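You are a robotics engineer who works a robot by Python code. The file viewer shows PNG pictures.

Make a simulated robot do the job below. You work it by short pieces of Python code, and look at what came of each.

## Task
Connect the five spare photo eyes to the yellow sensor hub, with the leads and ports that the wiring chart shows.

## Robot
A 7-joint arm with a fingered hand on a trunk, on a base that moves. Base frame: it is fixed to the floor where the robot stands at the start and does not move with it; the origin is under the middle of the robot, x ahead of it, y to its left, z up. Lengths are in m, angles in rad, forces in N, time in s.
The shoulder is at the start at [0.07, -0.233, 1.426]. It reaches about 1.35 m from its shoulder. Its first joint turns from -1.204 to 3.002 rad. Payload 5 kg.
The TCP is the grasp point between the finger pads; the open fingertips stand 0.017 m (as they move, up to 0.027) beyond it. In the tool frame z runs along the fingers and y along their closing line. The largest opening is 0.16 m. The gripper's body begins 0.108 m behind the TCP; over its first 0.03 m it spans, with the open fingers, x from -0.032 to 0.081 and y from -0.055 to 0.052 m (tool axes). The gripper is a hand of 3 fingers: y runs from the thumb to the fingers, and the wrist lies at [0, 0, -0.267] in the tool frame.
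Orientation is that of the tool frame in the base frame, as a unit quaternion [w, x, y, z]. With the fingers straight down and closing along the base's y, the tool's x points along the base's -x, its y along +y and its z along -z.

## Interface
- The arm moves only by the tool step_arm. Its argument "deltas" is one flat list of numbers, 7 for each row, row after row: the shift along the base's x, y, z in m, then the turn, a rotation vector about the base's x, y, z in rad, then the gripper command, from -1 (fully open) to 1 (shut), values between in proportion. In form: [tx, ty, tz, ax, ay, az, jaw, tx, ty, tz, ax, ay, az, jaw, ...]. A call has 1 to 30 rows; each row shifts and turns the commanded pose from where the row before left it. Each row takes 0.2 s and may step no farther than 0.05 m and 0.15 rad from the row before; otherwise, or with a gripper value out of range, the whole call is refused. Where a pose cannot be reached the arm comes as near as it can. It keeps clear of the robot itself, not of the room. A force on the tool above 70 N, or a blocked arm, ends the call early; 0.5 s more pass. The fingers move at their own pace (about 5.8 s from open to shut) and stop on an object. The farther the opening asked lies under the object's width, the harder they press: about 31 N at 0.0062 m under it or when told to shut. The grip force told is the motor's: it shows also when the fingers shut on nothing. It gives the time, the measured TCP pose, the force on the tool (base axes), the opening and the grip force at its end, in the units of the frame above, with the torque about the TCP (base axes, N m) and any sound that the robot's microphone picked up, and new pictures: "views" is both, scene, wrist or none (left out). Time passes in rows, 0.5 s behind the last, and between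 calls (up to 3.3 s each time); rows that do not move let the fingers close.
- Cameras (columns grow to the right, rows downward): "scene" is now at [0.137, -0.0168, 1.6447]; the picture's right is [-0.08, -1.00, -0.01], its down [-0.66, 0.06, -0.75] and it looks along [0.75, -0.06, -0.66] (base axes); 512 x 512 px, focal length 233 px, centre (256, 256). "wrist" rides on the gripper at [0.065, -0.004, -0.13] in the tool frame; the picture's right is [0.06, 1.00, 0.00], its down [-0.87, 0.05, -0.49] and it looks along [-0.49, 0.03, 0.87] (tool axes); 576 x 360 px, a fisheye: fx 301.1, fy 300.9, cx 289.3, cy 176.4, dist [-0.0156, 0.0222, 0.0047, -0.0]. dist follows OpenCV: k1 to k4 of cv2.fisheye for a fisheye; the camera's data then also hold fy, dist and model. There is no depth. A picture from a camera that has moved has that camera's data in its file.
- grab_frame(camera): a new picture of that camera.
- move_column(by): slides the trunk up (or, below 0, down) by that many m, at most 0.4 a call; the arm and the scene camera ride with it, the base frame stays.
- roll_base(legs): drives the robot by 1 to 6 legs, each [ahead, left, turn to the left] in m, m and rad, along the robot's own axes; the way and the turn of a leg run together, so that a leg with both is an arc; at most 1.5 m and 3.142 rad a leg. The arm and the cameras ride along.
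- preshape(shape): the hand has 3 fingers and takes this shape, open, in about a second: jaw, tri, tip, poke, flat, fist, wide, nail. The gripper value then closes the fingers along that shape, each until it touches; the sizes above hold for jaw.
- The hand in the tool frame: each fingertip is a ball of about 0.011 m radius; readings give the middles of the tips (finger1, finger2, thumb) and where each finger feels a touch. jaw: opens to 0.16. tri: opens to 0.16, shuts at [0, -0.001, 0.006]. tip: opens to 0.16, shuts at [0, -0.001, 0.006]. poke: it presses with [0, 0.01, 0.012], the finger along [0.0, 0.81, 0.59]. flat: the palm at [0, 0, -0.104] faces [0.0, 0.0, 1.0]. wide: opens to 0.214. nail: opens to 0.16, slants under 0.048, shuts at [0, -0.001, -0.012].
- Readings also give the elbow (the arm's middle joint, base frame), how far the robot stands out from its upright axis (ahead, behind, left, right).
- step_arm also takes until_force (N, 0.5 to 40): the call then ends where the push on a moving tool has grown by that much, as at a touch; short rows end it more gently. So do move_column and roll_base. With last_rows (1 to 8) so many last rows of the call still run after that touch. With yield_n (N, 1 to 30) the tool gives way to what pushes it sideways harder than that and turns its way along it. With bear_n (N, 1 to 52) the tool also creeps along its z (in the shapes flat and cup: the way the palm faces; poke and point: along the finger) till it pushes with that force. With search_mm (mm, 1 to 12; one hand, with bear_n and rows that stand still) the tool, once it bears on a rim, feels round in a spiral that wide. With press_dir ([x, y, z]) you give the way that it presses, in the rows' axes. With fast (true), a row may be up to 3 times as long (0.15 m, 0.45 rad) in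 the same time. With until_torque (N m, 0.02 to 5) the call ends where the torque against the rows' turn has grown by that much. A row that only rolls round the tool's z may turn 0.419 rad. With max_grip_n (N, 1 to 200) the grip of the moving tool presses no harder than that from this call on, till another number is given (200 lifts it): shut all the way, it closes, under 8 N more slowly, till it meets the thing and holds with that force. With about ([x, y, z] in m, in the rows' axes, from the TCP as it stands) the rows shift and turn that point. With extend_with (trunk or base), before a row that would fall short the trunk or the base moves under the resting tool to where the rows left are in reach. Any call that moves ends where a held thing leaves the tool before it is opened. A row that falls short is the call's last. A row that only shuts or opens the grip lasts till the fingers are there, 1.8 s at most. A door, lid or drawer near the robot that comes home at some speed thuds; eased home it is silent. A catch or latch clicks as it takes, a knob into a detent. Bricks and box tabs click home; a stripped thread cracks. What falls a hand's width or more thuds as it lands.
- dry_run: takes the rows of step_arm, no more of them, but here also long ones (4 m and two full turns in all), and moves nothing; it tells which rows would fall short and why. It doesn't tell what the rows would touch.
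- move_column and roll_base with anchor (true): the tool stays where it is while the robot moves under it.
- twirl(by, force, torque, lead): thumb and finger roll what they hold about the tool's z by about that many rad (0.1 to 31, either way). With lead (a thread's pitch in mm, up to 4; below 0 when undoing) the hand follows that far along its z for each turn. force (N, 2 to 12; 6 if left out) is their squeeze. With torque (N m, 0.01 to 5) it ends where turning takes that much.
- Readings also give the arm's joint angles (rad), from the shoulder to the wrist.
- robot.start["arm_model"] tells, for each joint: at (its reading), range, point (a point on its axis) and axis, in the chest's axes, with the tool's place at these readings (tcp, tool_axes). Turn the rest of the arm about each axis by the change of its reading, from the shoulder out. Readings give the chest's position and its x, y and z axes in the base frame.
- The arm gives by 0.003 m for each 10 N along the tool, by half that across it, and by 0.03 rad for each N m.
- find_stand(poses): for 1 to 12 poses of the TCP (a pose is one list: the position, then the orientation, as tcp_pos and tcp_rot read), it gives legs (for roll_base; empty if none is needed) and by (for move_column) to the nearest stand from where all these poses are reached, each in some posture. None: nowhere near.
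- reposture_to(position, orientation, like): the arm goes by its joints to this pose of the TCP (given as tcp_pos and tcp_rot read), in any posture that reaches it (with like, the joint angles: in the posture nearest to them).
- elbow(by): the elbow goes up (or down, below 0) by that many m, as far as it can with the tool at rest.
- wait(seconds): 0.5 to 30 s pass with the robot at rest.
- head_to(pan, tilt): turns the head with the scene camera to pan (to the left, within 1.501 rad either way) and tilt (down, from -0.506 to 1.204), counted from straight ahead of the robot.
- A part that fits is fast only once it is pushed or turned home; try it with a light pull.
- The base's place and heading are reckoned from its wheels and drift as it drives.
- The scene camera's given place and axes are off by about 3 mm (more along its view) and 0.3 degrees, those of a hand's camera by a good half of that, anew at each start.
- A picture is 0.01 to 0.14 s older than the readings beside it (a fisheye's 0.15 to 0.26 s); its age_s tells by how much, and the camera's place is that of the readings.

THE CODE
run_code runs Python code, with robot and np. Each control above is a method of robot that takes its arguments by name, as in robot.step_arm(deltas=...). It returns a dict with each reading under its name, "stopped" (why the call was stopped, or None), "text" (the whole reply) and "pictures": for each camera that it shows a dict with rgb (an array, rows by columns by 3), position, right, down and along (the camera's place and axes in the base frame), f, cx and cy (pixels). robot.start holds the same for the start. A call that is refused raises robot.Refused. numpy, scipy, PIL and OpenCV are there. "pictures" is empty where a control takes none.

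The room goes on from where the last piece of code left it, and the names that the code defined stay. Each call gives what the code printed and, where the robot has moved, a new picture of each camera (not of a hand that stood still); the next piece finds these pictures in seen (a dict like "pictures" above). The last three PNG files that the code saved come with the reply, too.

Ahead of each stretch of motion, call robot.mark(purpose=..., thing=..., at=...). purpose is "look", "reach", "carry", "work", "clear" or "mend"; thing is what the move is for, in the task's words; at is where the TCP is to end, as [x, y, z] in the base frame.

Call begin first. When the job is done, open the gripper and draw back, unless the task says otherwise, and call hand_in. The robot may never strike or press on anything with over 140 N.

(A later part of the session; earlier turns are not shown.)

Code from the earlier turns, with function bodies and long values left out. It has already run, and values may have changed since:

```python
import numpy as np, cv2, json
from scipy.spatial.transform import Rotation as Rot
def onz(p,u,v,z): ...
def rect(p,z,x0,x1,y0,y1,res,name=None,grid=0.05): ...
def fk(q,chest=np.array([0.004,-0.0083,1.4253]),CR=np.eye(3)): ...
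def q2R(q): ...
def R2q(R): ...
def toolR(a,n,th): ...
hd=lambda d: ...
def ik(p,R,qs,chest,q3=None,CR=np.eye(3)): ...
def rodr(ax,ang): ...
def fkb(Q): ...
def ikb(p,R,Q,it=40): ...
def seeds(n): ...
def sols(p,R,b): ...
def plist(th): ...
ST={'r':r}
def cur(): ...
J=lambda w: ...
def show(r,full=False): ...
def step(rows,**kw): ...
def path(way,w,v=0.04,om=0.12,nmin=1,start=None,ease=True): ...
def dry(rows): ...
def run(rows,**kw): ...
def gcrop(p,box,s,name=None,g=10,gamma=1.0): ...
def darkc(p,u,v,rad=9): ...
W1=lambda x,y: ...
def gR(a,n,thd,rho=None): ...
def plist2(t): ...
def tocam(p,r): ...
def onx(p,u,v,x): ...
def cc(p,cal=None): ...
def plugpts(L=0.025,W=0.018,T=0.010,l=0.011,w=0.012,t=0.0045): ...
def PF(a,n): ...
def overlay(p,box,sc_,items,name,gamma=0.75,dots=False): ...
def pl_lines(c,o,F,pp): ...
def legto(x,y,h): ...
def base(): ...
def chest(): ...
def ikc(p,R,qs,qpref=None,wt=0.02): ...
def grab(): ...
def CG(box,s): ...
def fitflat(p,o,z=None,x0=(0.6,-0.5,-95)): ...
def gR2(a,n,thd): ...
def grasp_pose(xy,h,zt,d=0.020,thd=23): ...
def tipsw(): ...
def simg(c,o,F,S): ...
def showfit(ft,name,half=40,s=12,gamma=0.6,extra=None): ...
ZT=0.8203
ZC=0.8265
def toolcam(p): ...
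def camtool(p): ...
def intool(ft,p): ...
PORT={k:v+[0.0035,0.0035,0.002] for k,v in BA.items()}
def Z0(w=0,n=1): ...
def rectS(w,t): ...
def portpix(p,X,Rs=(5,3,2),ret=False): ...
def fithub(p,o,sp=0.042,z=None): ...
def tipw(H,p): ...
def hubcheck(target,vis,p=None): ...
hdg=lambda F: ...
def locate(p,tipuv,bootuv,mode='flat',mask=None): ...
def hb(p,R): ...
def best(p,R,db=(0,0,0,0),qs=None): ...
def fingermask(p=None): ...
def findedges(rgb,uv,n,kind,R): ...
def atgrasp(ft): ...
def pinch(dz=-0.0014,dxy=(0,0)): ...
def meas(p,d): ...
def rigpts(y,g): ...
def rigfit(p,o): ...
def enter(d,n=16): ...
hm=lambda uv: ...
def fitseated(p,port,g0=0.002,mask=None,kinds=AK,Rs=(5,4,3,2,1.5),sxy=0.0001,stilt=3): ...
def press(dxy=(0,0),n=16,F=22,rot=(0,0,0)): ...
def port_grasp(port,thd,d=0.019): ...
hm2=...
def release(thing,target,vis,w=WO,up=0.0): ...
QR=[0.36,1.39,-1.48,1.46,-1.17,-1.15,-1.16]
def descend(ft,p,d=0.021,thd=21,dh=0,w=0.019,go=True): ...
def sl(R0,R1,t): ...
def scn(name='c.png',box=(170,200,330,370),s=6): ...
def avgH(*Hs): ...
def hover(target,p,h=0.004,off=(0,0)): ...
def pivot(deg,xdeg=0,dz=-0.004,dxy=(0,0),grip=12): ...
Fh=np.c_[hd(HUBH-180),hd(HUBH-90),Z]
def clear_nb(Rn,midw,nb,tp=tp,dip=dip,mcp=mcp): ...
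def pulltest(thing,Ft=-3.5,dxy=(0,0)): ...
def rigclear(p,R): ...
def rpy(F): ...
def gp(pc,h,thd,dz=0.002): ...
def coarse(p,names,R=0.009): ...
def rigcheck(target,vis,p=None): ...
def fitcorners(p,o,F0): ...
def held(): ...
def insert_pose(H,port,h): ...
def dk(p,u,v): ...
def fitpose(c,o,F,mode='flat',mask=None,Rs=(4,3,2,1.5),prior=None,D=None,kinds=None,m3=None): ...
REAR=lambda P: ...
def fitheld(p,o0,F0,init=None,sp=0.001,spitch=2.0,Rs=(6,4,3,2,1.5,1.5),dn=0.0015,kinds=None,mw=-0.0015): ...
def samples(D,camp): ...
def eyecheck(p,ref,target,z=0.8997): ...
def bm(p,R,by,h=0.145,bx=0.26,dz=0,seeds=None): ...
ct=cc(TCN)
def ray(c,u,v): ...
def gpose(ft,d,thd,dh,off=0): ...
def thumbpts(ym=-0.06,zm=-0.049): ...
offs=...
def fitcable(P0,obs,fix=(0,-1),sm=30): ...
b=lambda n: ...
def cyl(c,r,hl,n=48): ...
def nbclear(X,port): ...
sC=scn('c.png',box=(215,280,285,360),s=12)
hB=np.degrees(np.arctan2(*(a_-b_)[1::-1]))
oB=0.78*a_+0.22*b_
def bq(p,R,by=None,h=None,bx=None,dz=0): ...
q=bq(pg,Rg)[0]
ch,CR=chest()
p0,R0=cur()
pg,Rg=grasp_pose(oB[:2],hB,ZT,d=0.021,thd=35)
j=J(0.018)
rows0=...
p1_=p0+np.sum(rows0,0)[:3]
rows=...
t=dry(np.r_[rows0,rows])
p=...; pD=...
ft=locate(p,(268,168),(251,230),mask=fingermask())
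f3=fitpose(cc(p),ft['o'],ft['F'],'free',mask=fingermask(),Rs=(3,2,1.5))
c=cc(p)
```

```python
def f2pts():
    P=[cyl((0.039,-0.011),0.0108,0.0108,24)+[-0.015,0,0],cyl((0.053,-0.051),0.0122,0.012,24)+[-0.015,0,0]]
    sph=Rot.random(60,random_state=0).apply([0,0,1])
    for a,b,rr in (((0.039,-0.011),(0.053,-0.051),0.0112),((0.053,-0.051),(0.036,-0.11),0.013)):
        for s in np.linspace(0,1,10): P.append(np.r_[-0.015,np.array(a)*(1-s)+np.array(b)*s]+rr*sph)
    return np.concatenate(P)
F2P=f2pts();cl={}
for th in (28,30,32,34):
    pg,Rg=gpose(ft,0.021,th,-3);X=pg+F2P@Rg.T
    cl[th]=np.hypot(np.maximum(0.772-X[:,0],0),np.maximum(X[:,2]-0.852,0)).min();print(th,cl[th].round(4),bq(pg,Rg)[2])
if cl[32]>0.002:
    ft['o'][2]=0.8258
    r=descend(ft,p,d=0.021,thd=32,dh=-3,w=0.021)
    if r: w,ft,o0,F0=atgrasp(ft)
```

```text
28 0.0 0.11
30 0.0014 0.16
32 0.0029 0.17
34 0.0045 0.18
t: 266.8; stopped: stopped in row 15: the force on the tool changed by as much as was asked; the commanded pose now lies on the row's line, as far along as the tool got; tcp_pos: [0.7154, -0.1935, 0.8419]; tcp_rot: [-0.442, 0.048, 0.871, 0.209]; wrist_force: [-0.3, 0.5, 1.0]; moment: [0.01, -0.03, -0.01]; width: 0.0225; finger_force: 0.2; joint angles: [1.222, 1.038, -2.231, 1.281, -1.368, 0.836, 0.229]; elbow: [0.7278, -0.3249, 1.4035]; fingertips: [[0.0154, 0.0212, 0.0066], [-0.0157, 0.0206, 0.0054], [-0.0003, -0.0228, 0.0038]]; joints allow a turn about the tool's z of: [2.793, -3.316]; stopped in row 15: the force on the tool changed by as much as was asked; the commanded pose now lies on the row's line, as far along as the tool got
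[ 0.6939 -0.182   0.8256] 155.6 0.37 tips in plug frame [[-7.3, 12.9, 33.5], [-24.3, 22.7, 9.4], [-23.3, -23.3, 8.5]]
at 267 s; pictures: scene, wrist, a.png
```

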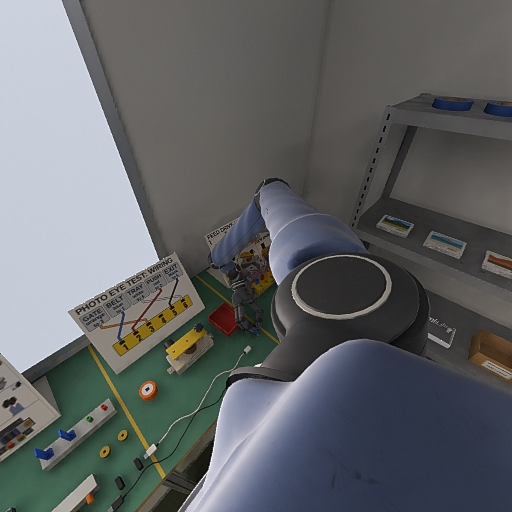

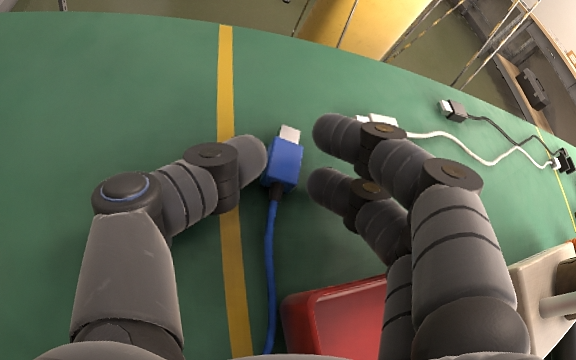

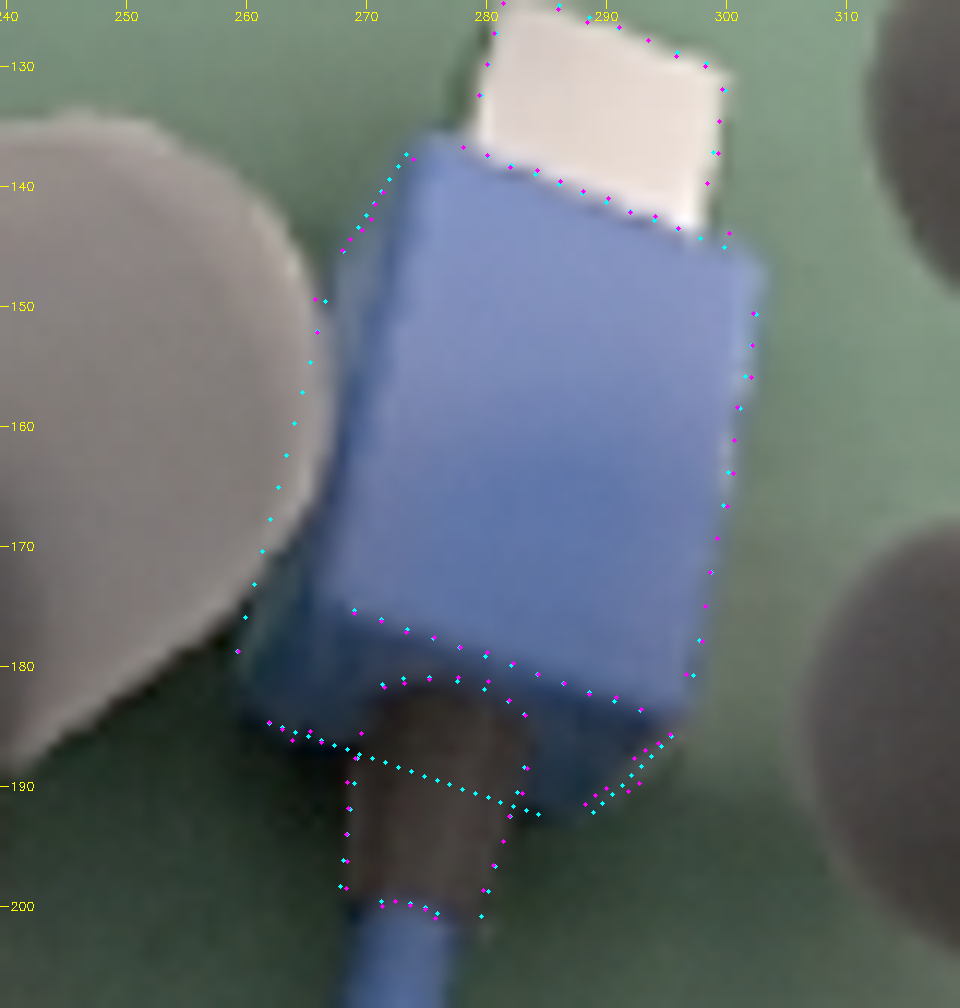

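```python
t0_=camtool(w)[0]
r=pinch(dz=-0.002,dxy=0.0018*hd(156)[:2])
pp=grab();t1_,R1_=camtool(pp);o0=o0-R1_.T@(t1_-t0_);print((t1_-t0_))
if held():
    robot.mark(purpose='carry',thing='blue lead, plug for the BELT eye',at=(cur()[0]+[0.0,-0.01,0.04]).tolist())
    r=step([[0,0,0.006,0,0,0,1],[0,-0.001,0.01,0,0,0,1],[0,-0.004,0.012,0,0,0,1],[0,-0.006,0.012,0,0,0,1],[0,0,0,0,0,0,1]]);show(r)
    p=grab();H=fitheld(p,o0,F0,dn=0.0);showfit(H,'a.png')
```

```text
[0.0, 0.6, 1.0] 8.4 [[0.0147, 0.0021, 0.0035], [-0.0146, 0.019, 0.0064], [0.0001, -0.0152, 0.0023]]
t: 269.8; stopped: None; tcp_pos: [0.7157, -0.1934, 0.8408]; tcp_rot: [-0.443, 0.047, 0.87, 0.211]; wrist_force: [-1.2, -0.9, 7.0]; moment: [0.11, 0.02, 0.08]; width: 0.0071; finger_force: 31.2; joint angles: [1.215, 1.033, -2.232, 1.272, -1.368, 0.841, 0.22]; elbow: [0.7267, -0.3211, 1.4022]; mean force: [-1.87, -0.96, 7.6]; fingertips: [[0.0154, -0.0031, 0.002], [-0.0146, 0.019, 0.0064], [-0.0002, -0.0132, 0.0027]]; touch: [None, [-0.0152, 0.0111, 0.0087], [-0.0009, -0.0052, 0.0036]]; joints allow a turn about the tool's z of: [2.793, -3.316]
[-0.0012 -0.0002 -0.0025]
t: 271.3; stopped: None; tcp_pos: [0.7144, -0.2058, 0.8795]; tcp_rot: [-0.441, 0.047, 0.872, 0.208]; wrist_force: [-0.4, -0.1, 0.0]; moment: [0.01, 0.0, -0.01]; width: 0.0051; finger_force: 14.2; joint angles: [1.33, 1.079, -2.313, 1.351, -1.375, 0.846, 0.237]; elbow: [0.7206, -0.3374, 1.4405]; fingertips: [[0.0153, -0.0016, 0.003], [-0.0156, 0.0175, 0.0074], [-0.0002, -0.0145, 0.004]]; touch: [None, [-0.0121, 0.01, 0.0059], [-0.0017, -0.0058, 0.0055]]; joints allow a turn about the tool's z of: [2.793, -3.316]
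rms 0.28 50 roll,pitch,yaw [-6.5 -2.3 -0. ] rear shift [ 1.   2.2 -0.1] tip [0.0052 0.0049 0.0379]
 fingertips in plug frame [[-12.4, -14.4, 23.7], [-22.7, 16.4, 6.8], [-21.7, -19.3, 6.5]]
at 271 s; pictures: scene, wrist, a.png
```

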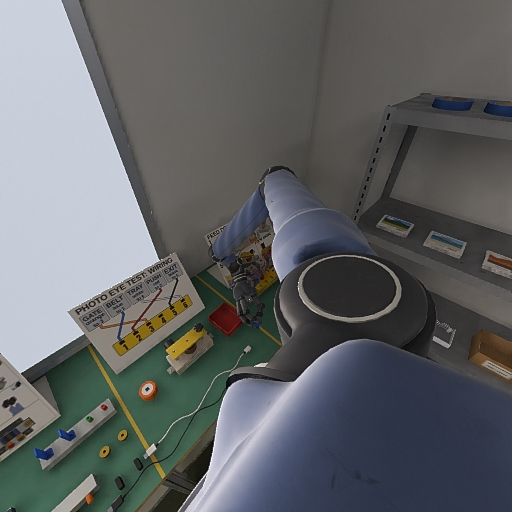

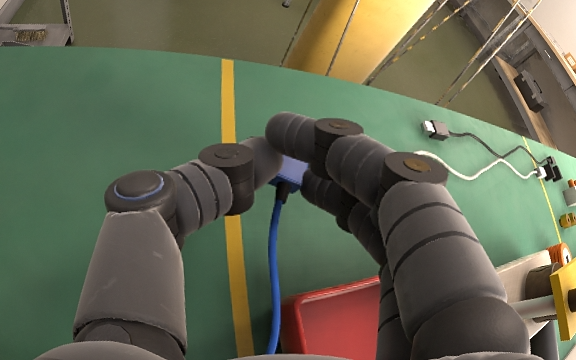

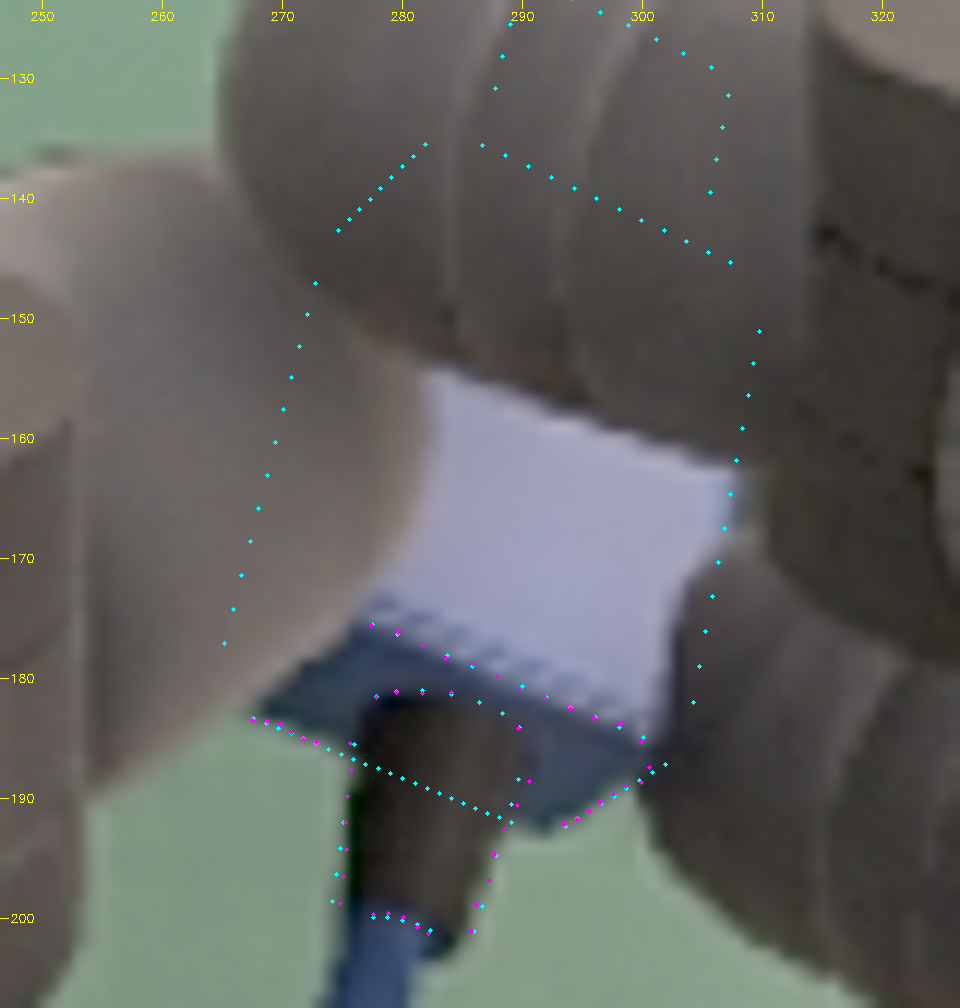

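```python
p0,R0=camtool(p);pi_,Ri=insert_pose(H,PORT['BELT'],0.04)
way=[(np.array([0.725,-0.25,0.94]),sl(R0,Ri,0.25)),(np.array([0.775,-0.35,1.005]),sl(R0,Ri,0.65)),(pi_+[-0.04,0.015,0.035],sl(R0,Ri,0.95)),(pi_+[-0.005,0,0.018],Ri),(pi_,Ri)]
rows=path(way,0,v=0.018,om=0.085);t=dry(rows);print(len(rows),t,pi_)
if 'every row' in t:
    robot.mark(purpose='carry',thing='blue lead, plug for the BELT eye',at=pi_.tolist())
    r=run(np.r_[rows,Z0()]);show(r)
    p=grab();gcrop(p,(0,0,576,360),2,'a.png',g=50,gamma=0.7);sC=scn('c.png',box=(190,200,330,350),s=6)
```

```text
23 every row is in reach
fingertips at the last pose, as now bent (base frame): [[0.885, -0.443, 0.965], [0.905, -0.416, 0.975], [0.901, -0.45, 0.974]] [ 0.8954 -0.4382  0.975 ]
t: 276.5; stopped: None; tcp_pos: [0.8944, -0.4385, 0.9751]; tcp_rot: [0.289, -0.176, 0.941, -0.02]; wrist_force: [0.2, -0.6, -0.2]; moment: [0.0, -0.01, 0.01]; width: 0.0042; finger_force: 13.8; joint angles: [1.745, 1.888, -2.248, 1.773, -0.49, -0.079, -0.424]; elbow: [0.32, -0.4597, 1.4831]; fingertips: [[0.015, -0.0018, 0.0017], [-0.0156, 0.0175, 0.0074], [-0.0002, -0.0145, 0.004]]; touch: [None, [-0.0122, 0.0099, 0.0062], [-0.0021, -0.0053, 0.0047]]; joints allow a turn about the tool's z of: [3.84, -2.618]
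at 276 s; pictures: scene, wrist, a.png, c.png
```

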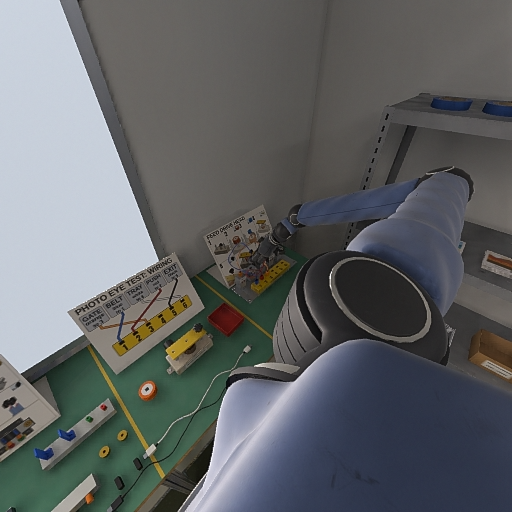

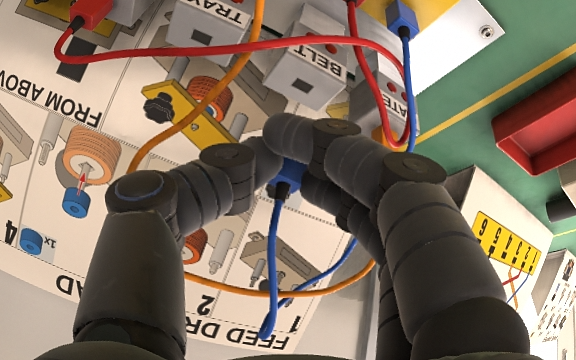

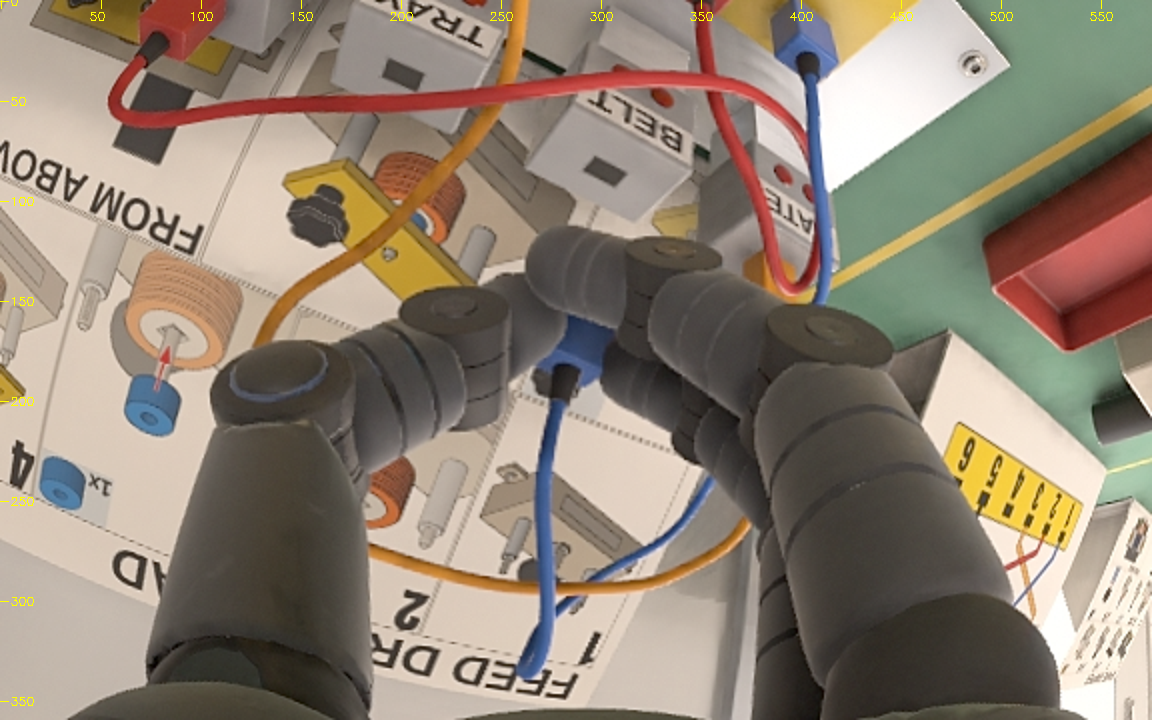

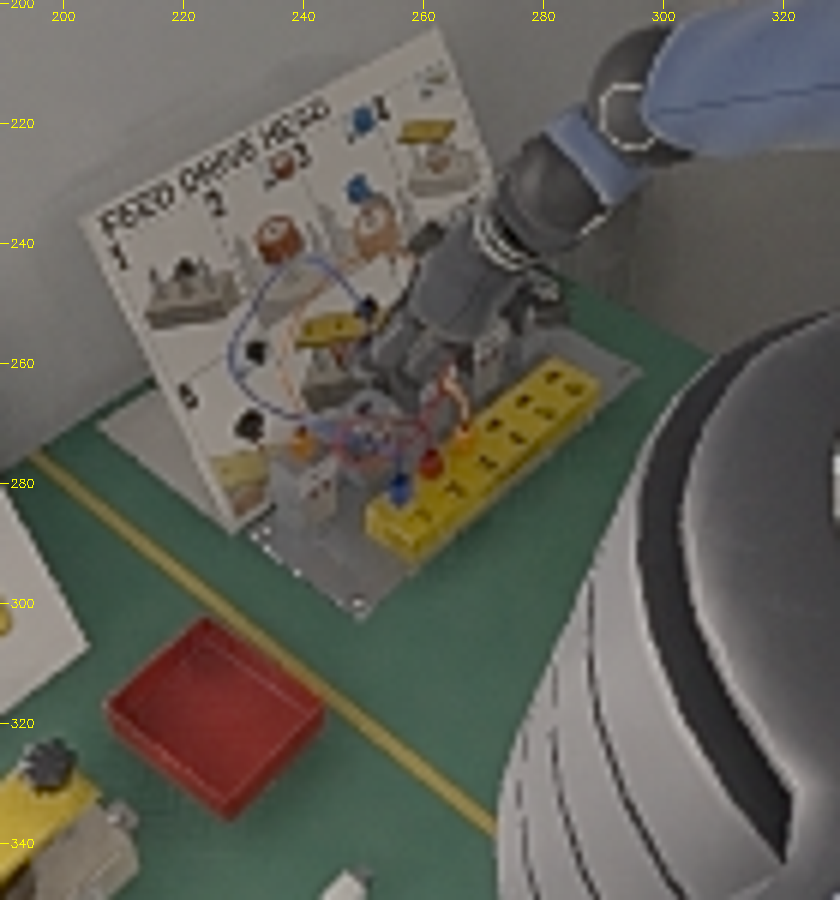

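```python
pE=p
H1=fitheld(p,o0,F0,init=(H['o'],H['F']),dn=0,spitch=4);H2=fitheld(grab(),o0,F0,init=(H1['o'],H1['F']),dn=0,spitch=4);showfit(H2,'a.png')
print('old tip',H['o']+H['F']@[0.012,0,0])
p,d,rv=rigcheck('BELT',('BELT','TRAY'),p)
c=cc(p);print('BELT top corners',[(1e3*(onz(c,u,v,PORT['BELT'][2])-PORT['BELT'])@Fh).round(1)[:2] for u,v in ((262,83),(319,110),(347,86),(283,55))])
```

```text
rms 0.56 50 roll,pitch,yaw [-6.5  1.3  0.7] rear shift [1.2 1.9 0.3] tip [0.0037 0.0043 0.039 ]
 fingertips in plug frame [[-15.5, -14.4, 24.4], [-23.0, 16.7, 6.6], [-22.6, -18.9, 6.3]]
rms 0.54 49 roll,pitch,yaw [-6.6  1.5  1.2] rear shift [1.1 1.8 0.4] tip [0.0035 0.0045 0.039 ]
 fingertips in plug frame [[-15.6, -14.5, 24.3], [-22.8, 16.8, 6.5], [-22.7, -18.9, 6.2]]
old tip [0.0052 0.0049 0.0379]
rig [  0.8354  -0.5013   0.8564 174.0291] 0.21 ['BELT', 'TRAY'] tip-port mm [-2.6  1.  39. ] rot [ 0.2  0.3 -0.2]
BELT top corners [array([ 15.3, -23.6]), array([13.5, 22.6]), array([-19.4,  23.5]), array([-15.9, -23.3])]
at 276 s; pictures: a.png
```

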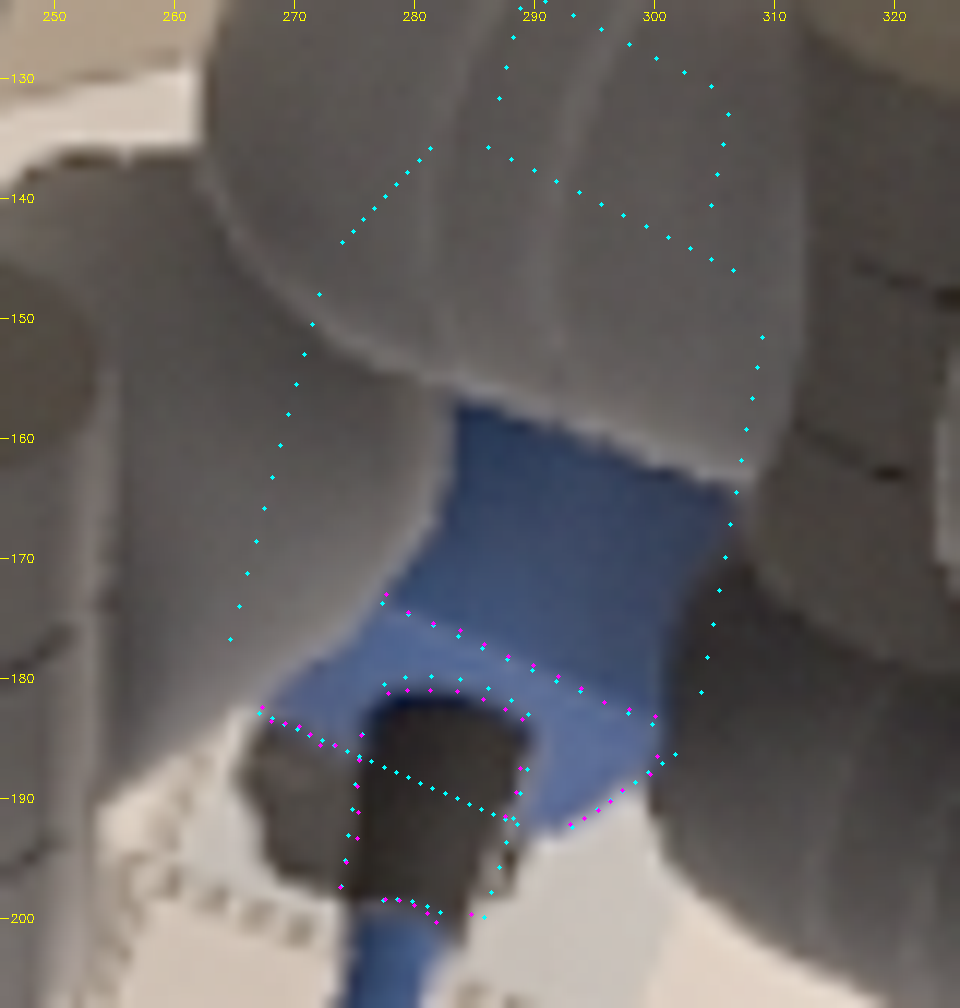

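```python
H=avgH(H,H1,H2)
robot.mark(purpose='carry',thing='blue lead, plug for the BELT eye',at=insert_pose(H,PORT['BELT'],0.004)[0].tolist())
hover('BELT',p)
p=grab();gcrop(p,(130,30,430,260),4,'a.png',g=20,gamma=0.7)
try: p,d,rv=rigcheck('BELT',('TRAY',),p)
except Exception as e: print(e)
```

```text
t: 278.0; stopped: None; tcp_pos: [0.8976, -0.4373, 0.9411]; tcp_rot: [0.27, -0.179, 0.946, -0.022]; wrist_force: [-0.6, -1.0, -0.1]; moment: [0.01, 0.01, 0.0]; width: 0.0042; finger_force: 14.1; joint angles: [1.597, 1.799, -2.231, 1.738, -0.393, -0.072, -0.367]; elbow: [0.3661, -0.4628, 1.504]; fingertips: [[0.0149, -0.0024, 0.0025], [-0.0158, 0.0177, 0.007], [-0.0002, -0.0145, 0.004]]; touch: [None, [-0.0119, 0.0115, 0.0062], [-0.0015, -0.0061, 0.0038]]; joints allow a turn about the tool's z of: [3.84, -2.618]
rig [  0.8362  -0.5019   0.8562 173.75  ] 0.0 ['TRAY'] tip-port mm [-1.1  1.1  5.7] rot [-0.1 -0.   0. ]
at 278 s; pictures: scene, wrist, a.png
```

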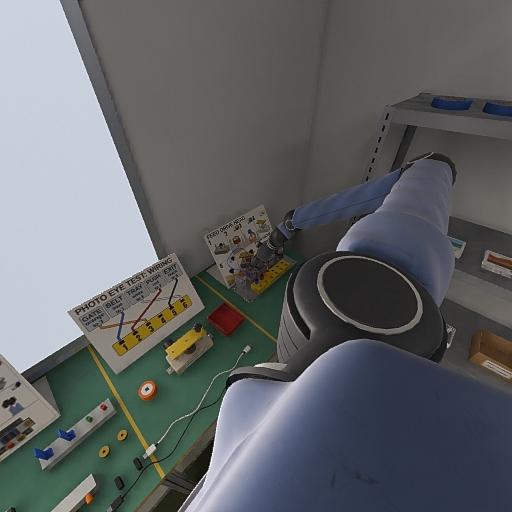

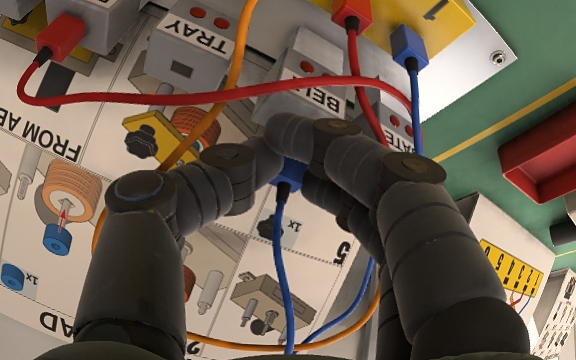

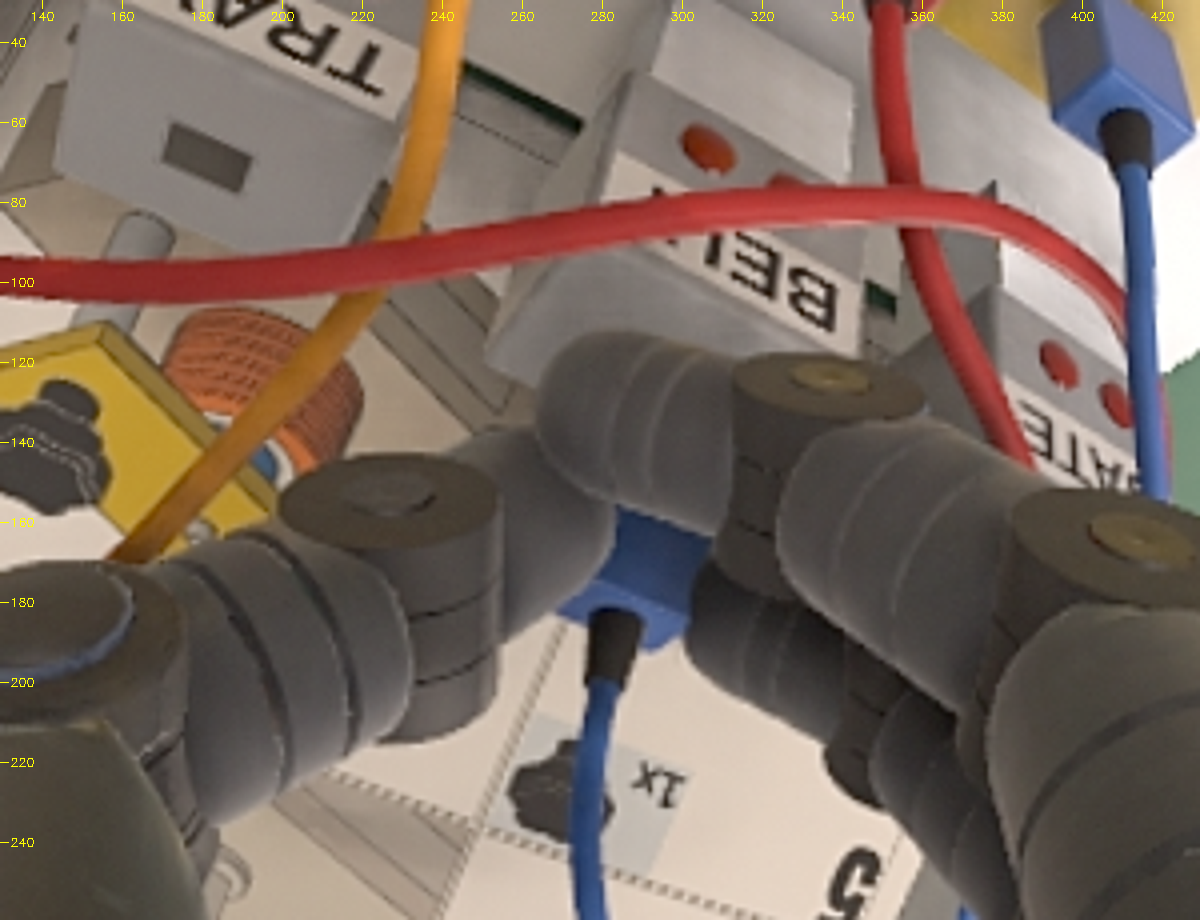

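```python
H1=fitheld(p,o0,F0,init=(H['o'],H['F']),dn=0,spitch=4)
t,_=tipw(H1,p);d1=t-PORT['BELT'];print(d1)
robot.mark(purpose='work',thing='blue lead, plug into the BELT eye',at=insert_pose(H,PORT['BELT'],-0.012)[0].tolist())
enter((d+d1)/2*0.6,n=18)
p,d,rv=rigcheck('BELT',('TRAY',));print((1e3*(tipsw()-PORT['BELT'])@Fh).round(1))
f=fitseated(p,PORT['BELT'],d[2]+0.012,mask=hm2,stilt=6,Rs=(4,3,2,1.5));showfit(f,'b.png')
```

```text
rms 0.43 53 roll,pitch,yaw [-5.6  0.5 -0.4] rear shift [1.4 2.3 0.2] tip [0.0043 0.0043 0.0389]
 fingertips in plug frame [[-14.5, -14.7, 23.8], [-23.8, 16.6, 6.5], [-22.3, -19.2, 6.6]]
[-0.0009  0.0008  0.0055]
t: 281.1; stopped: stopped in row 13: the force on the tool changed by as much as was asked; the commanded pose now lies on the row's line, as far along as the tool got; tcp_pos: [0.8966, -0.4395, 0.9316]; tcp_rot: [0.27, -0.179, 0.946, -0.022]; wrist_force: [-0.2, 0.1, 1.1]; moment: [0.0, -0.02, 0.02]; width: 0.0027; finger_force: 28.2; joint angles: [1.436, 1.763, -2.142, 1.728, -0.321, -0.058, -0.332]; elbow: [0.3811, -0.4651, 1.5221]; fingertips: [[0.0151, -0.0044, 0.002], [-0.0158, 0.0177, 0.007], [-0.0003, -0.0128, 0.0036]]; touch: [None, [-0.0112, 0.0108, 0.006], [-0.0012, -0.0051, 0.0048]]; joints allow a turn about the tool's z of: [4.014, -2.618]; stopped in row 13: the force on the tool changed by as much as was asked; the commanded pose now lies on the row's line, as far along as the tool got
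rig [  0.834   -0.4996   0.8562 173.75  ] 0.0 ['TRAY'] tip-port mm [ 1.1 -0.4 -4.4] rot [-0.   0.1  0. ]
[[-21.9 -18.7  22.9]
 [ -5.7  15.   31.1]
 [ -6.  -19.4  30.4]]
gap mm 7.4 pinch off xy [0.5 0.6] roll,pitch,yaw [ 4.2 -0.9 -1.4] rms 0.51 53
at 281 s; pictures: scene, wrist, b.png
```

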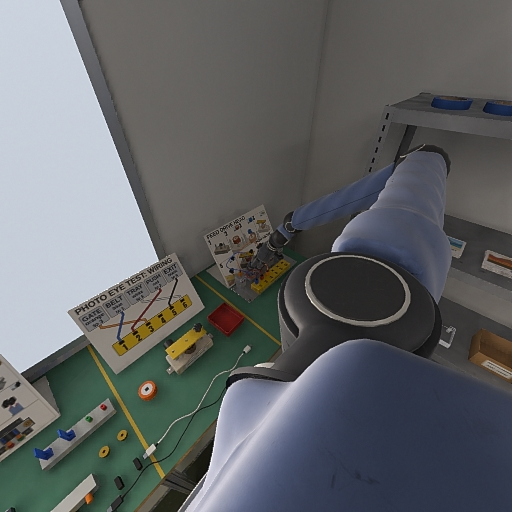

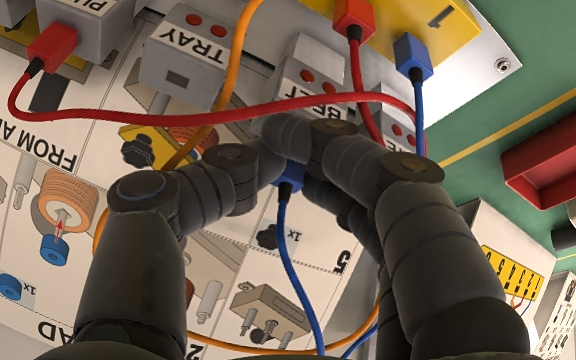

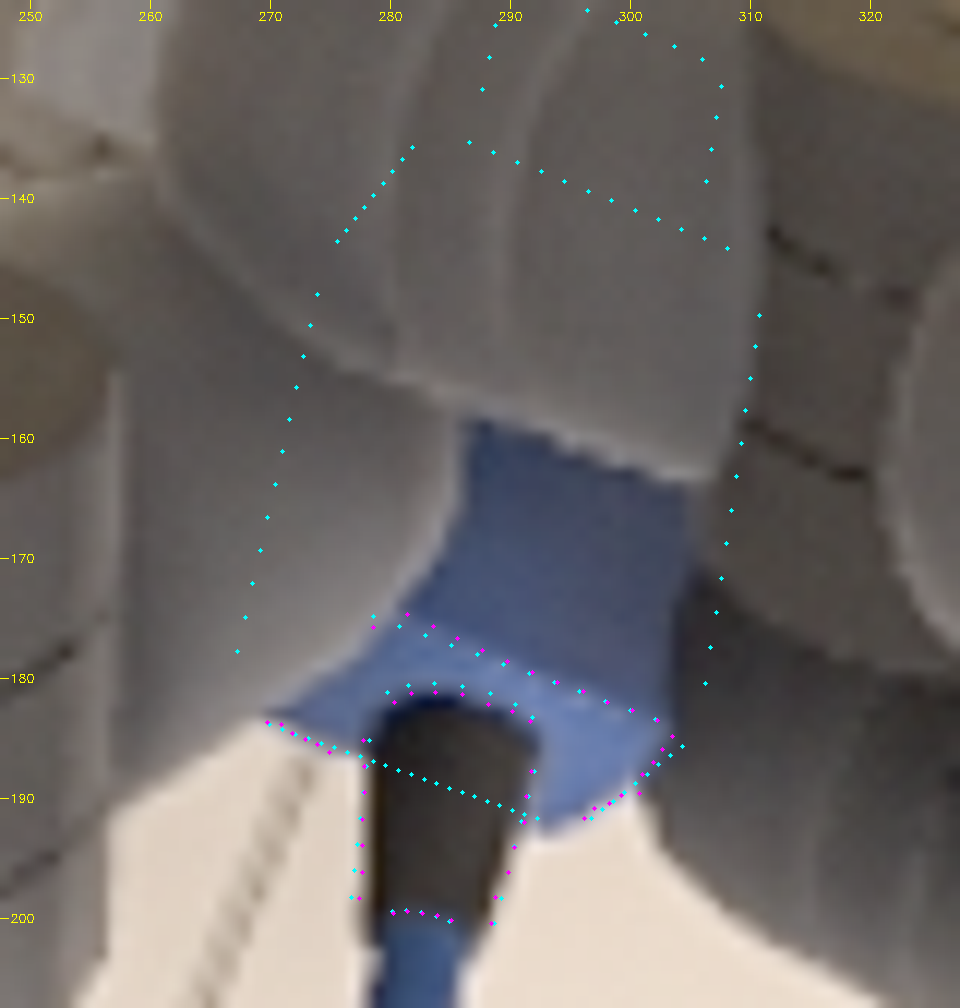

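```python
r=press(-0.6*f['off'],n=18,F=22)
p=grab()
try:
    p,d,rv=rigcheck('BELT',('TRAY',),p);print((1e3*(tipsw()-PORT['BELT'])@Fh).round(1))
    f=fitseated(p,PORT['BELT'],0,mask=hm2,stilt=4,Rs=(4,3,2,1.5));showfit(f,'b.png')
except Exception as e: print(e)
```

```text
t: 285.2; stopped: stopped in row 18: the force on the tool changed by as much as was asked; the commanded pose now lies on the row's line, as far along as the tool got; tcp_pos: [0.8986, -0.4383, 0.9227]; tcp_rot: [0.273, -0.177, 0.945, -0.022]; wrist_force: [-0.1, -1.3, 4.8]; moment: [0.05, -0.02, 0.01]; width: 0.0026; finger_force: 31.0; joint angles: [1.417, 1.749, -2.154, 1.714, -0.281, -0.051, -0.325]; elbow: [0.3904, -0.4648, 1.5231]; fingertips: [[0.0151, -0.0044, 0.002], [-0.0158, 0.0177, 0.007], [0.0003, -0.0125, 0.0029]]; touch: [None, [-0.013, 0.0123, 0.006], [-0.001, -0.0048, 0.0039]]; joints allow a turn about the tool's z of: [4.014, -2.618]; heard: snap; stopped in row 18: the force on the tool changed by as much as was asked; the commanded pose now lies on the row's line, as far along as the tool got
rig [  0.8342  -0.4995   0.8562 173.75  ] 0.0 ['TRAY'] tip-port mm [  2.3  -0.9 -14.1] rot [ 0.2 -0.3 -0.1]
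[[-20.2 -17.4  13.9]
 [ -3.9  16.2  22.3]
 [ -5.3 -18.2  21.8]]
gap mm -1.8 pinch off xy [1.1 0.3] roll,pitch,yaw [ 8.3 -3.2 -1.3] rms 0.47 52
at 285 s; pictures: scene, wrist, b.png
```

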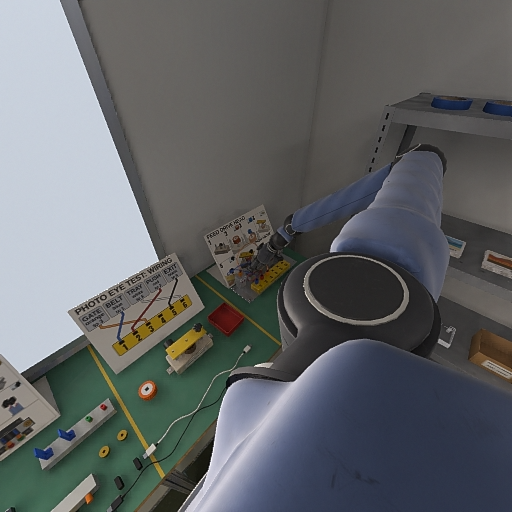

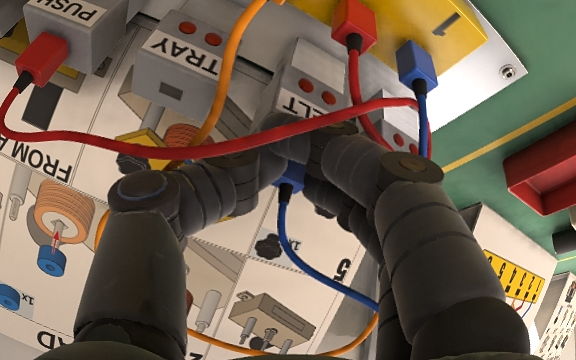

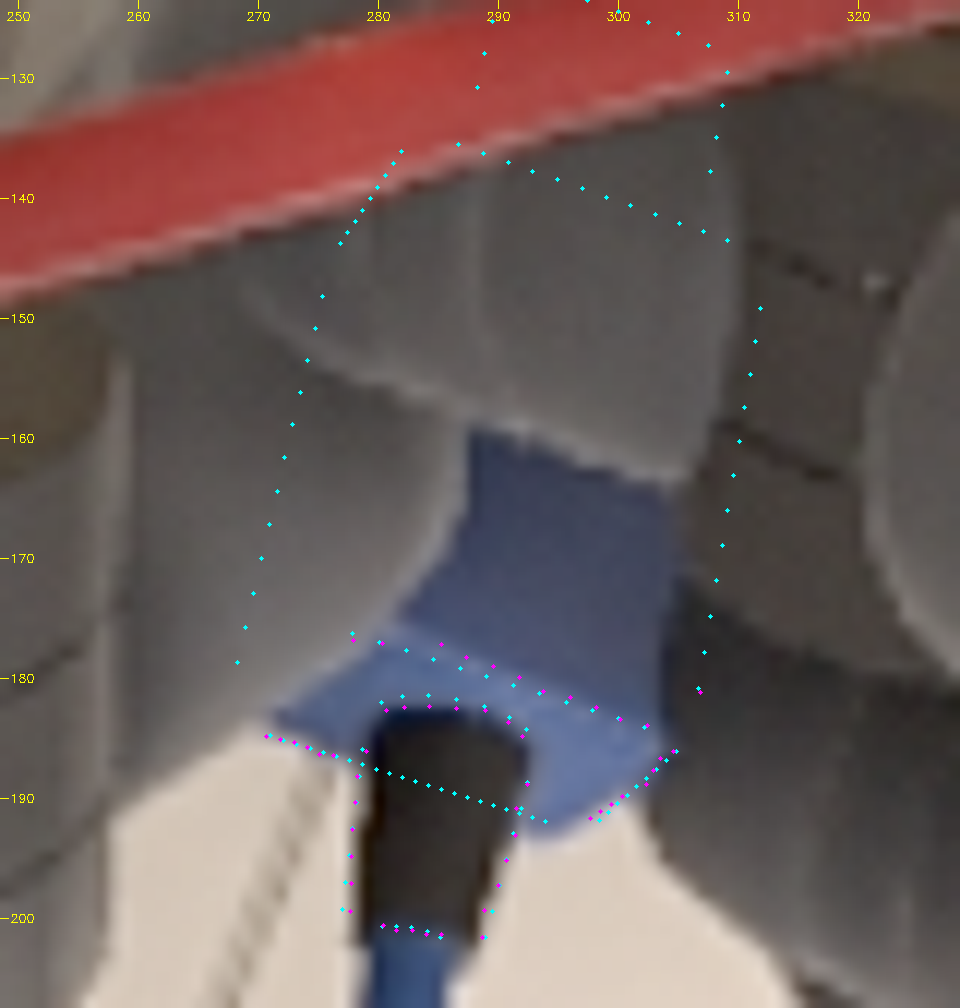

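```python
ok=pulltest('blue lead, plug in the BELT eye',dxy=(-0.0005,0));print(ok)
if ok:
    robot.mark(purpose='clear',thing='blue lead, plug in the BELT eye',at=(cur()[0]+[-0.03,0.0,0.065]).tolist())
    j=J(0.022)
    r=step([[0,0,0,0,0,0,j]]);show(r)
    p,d,rv=rigcheck('BELT',('TRAY',));pF=p
    for n in ('p1','p2','PUSH','BELT'): f=fitseated(p,PORT[n],0,stilt=2,mask=fingermask(),Rs=(4,3,2,1.5))
    showfit(f,'b.png');sC=scn('c.png',box=(190,200,330,350),s=6)
```

```text
[1.8, -1.0, -6.0] 0.0011 None
True
t: 287.5; stopped: None; tcp_pos: [0.8971, -0.4401, 0.9235]; tcp_rot: [0.271, -0.179, 0.945, -0.022]; wrist_force: [0.2, -0.6, 0.3]; moment: [-0.03, 0.01, 0.01]; width: 0.0229; finger_force: 0.1; joint angles: [1.414, 1.752, -2.147, 1.719, -0.288, -0.054, -0.326]; elbow: [0.3873, -0.4662, 1.5221]; mean force: [1.0, -0.33, -1.85]; fingertips: [[0.0143, 0.0247, 0.0067], [-0.0151, 0.0221, 0.0069], [0.0002, -0.0232, 0.0048]]; joints allow a turn about the tool's z of: [4.014, -2.618]
rig [  0.834   -0.5004   0.8562 173.75  ] 0.0 ['TRAY'] tip-port mm [  1.3  -1.1 -12.6] rot [ 0.1 -0.2 -0. ]
gap mm -0.2 pinch off xy [ 0.7 -0. ] roll,pitch,yaw [-1.8 -1.  -0. ] rms 0.41 100
gap mm 0.3 pinch off xy [1.4 1.6] roll,pitch,yaw [-2.8 -2.6 -4.3] rms 0.54 98
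gap mm 0.3 pinch off xy [-0.6  0.6] roll,pitch,yaw [-0.4  1.9 -1.7] rms 0.41 96
gap mm -0.5 pinch off xy [-0.7 -0.4] roll,pitch,yaw [0.4 2.3 1.4] rms 0.48 93
at 288 s; pictures: scene, wrist, b.png, c.png
```

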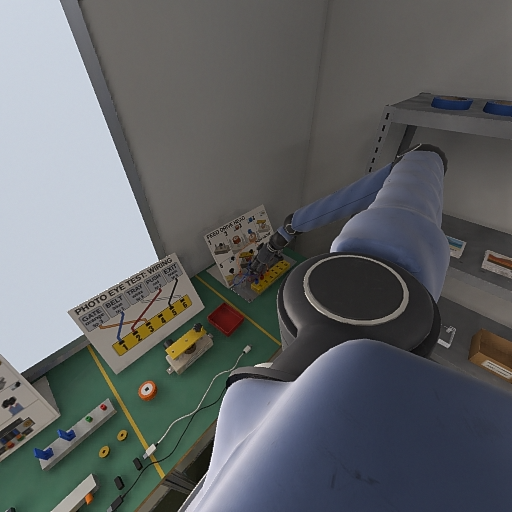

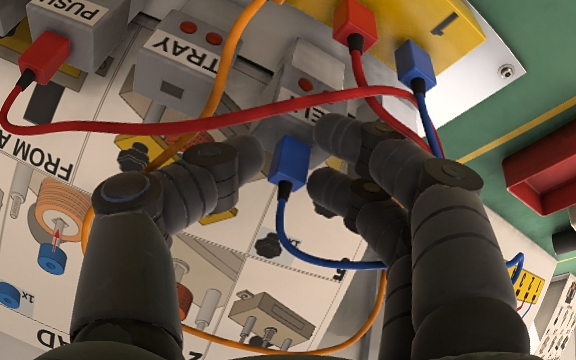

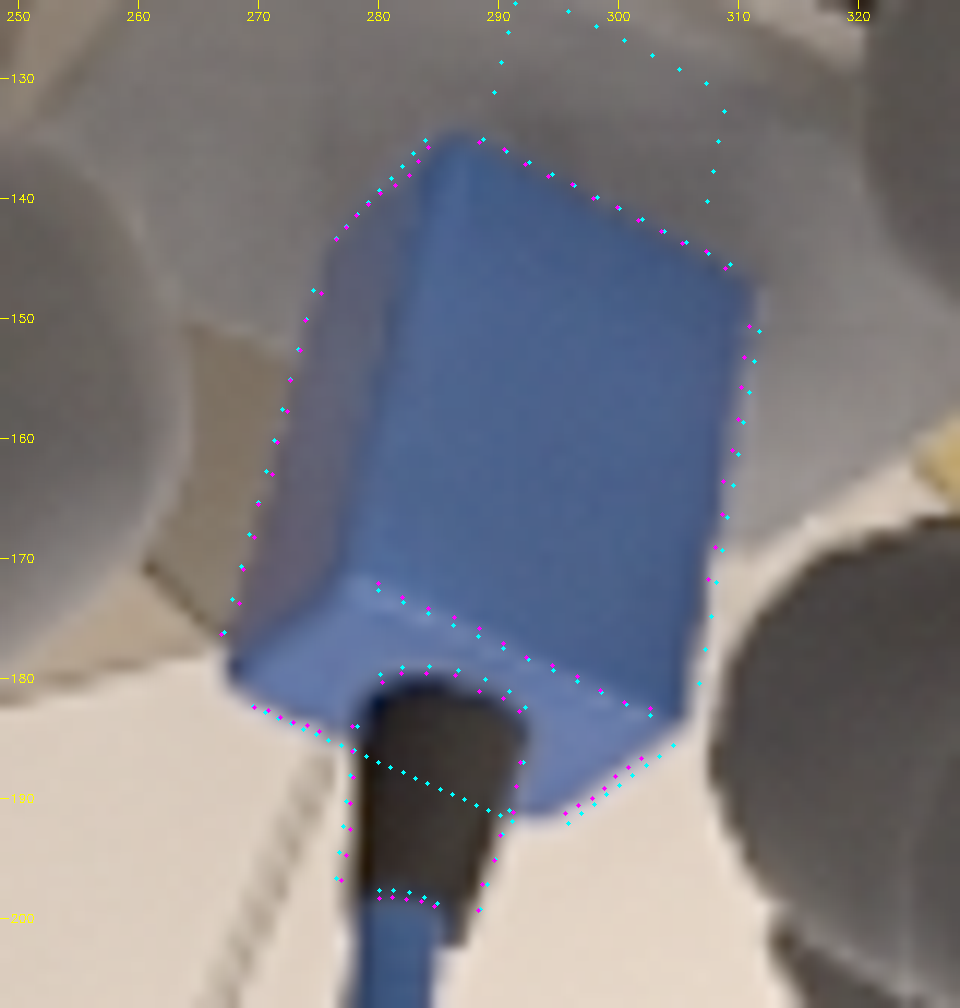

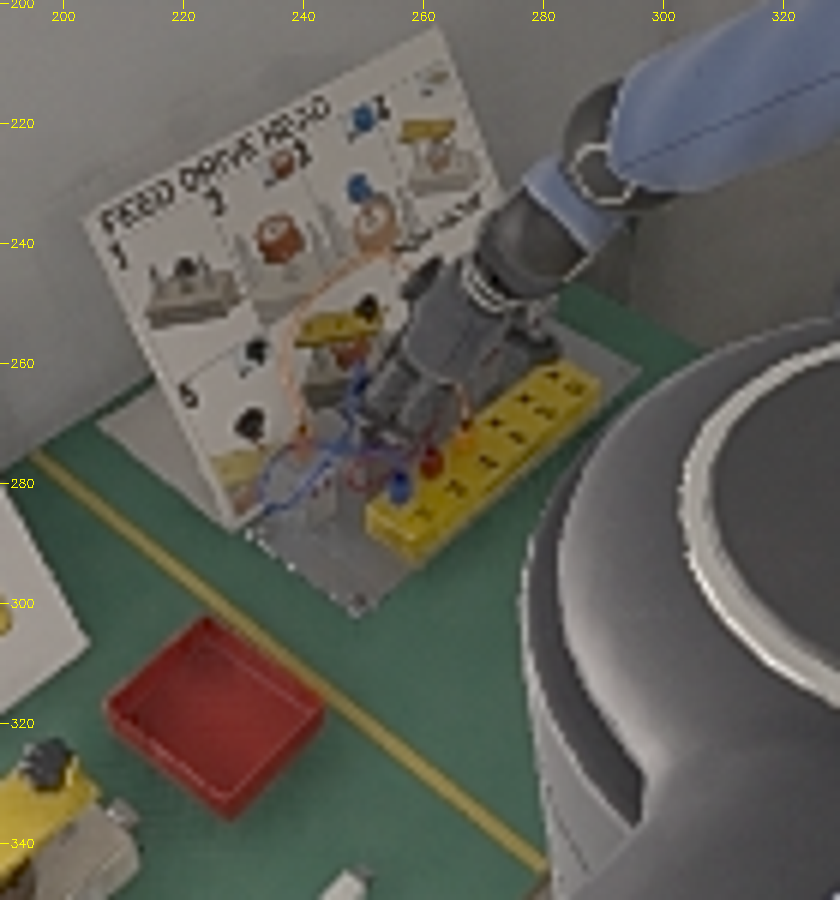

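```python
x0,y0,h0=ST['r']['robot x, y, heading'];p0,R0=cur()
pg,Rg=grasp_pose(np.array((0.683,-0.112)),-95+4,ZT,d=0.021,thd=22);hb(pg,Rg)
for by in (0.84,0.88,0.92): print(by,best(pg,Rg,(0.26-x0,by-y0,0,0),QR))
by=0.88
pe=pg-[0.26-x0,by-y0,0]+[0,0,0.045]
way=[(p0+[-0.004,0,0.03],R0),(p0+[-0.025,-0.002,0.065],R0),(np.array([0.775,-0.49,1.0]),sl(R0,Rg,0.15)),(np.array([0.71,-0.6,0.96]),sl(R0,Rg,0.6)),(pe,Rg)]
rows=path(way,0.022,v=0.022,om=0.1);t=dry(rows);print(len(rows),t)
if 'every row' in t:
    n1=int(np.argmax(np.cumsum(rows[:,2])>0.064))+1
    r=step(rows[:n1]);show(r);pG=grab()
    if np.linalg.norm(r['wrist_force'])<2.5:
        robot.mark(purpose='reach',thing='white lead, plug for port 6',at=pe.tolist())
        r=run(rows[n1:]);show(r)
    gcrop(pG,(0,0,576,360),2,'a.png',g=50,gamma=0.7);sC=scn('c.png',box=(190,200,330,350),s=6)
```

```text
tDIP [ 0.716 -0.063] clear over bench 0.0044
  tMCP [ 0.739 -0.026] clear over bench 0.0068
  tCMC [0.729 0.022] clear over bench 0.028
  f2DIP [ 0.65  -0.067] clear over bench 0.0136
  f2PIP [ 0.639 -0.033] clear over bench 0.0304
  f2MCP [0.652 0.016] clear over bench 0.0432
  palmA [0.728 0.03 ] clear over bench 0.0142
  palmB [0.637 0.021] clear over bench 0.0475
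  wrist [0.698 0.16 ] clear over bench 0.0671
0.84 (array([-0.4 ,  1.2 , -0.31,  1.52, -0.93, -1.5 , -1.84]), 0.0, 0.51, array([0.39, 0.09, 1.32]))
0.88 (array([-0.23,  1.29, -0.59,  1.44, -0.94, -1.37, -1.72]), 0.0, 0.53, array([0.44, 0.13, 1.35]))
0.92 (array([ 0.07,  1.36, -1.  ,  1.37, -0.89, -1.24, -1.66]), 0.0, 0.58, array([0.48, 0.16, 1.38]))
28 every row is in reach
fingertips at the last pose, as now bent (base frame): [[0.682, -0.662, 0.906], [0.672, -0.651, 0.88], [0.719, -0.651, 0.878]]
t: 289.7; stopped: None; tcp_pos: [0.8728, -0.4429, 0.9917]; tcp_rot: [0.271, -0.178, 0.946, -0.022]; wrist_force: [0.5, 0.2, 0.2]; moment: [-0.02, 0.01, 0.0]; width: 0.0216; finger_force: 0.0; joint angles: [1.438, 1.876, -2.016, 1.817, -0.45, -0.059, -0.361]; elbow: [0.3244, -0.4609, 1.5335]; fingertips: [[0.0157, 0.0226, 0.0053], [-0.0151, 0.0212, 0.0053], [0.0002, -0.0232, 0.0048]]; joints allow a turn about the tool's z of: [3.665, -2.618]
t: 295.0; stopped: None; tcp_pos: [0.6975, -0.6492, 0.8869]; tcp_rot: [0.471, 0.673, -0.481, 0.308]; wrist_force: [0.1, 0.4, 1.2]; moment: [0.01, 0.01, -0.01]; width: 0.0216; finger_force: 0.1; joint angles: [0.874, 1.375, -1.929, 1.497, -1.271, -1.143, -1.126]; elbow: [0.5632, -0.4236, 1.4301]; fingertips: [[0.0157, 0.0226, 0.0053], [-0.0151, 0.0212, 0.0053], [0.0002, -0.0232, 0.0048]]; joints allow a turn about the tool's z of: [4.189, -1.92]
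at 295 s; pictures: scene, wrist, a.png, c.png
```

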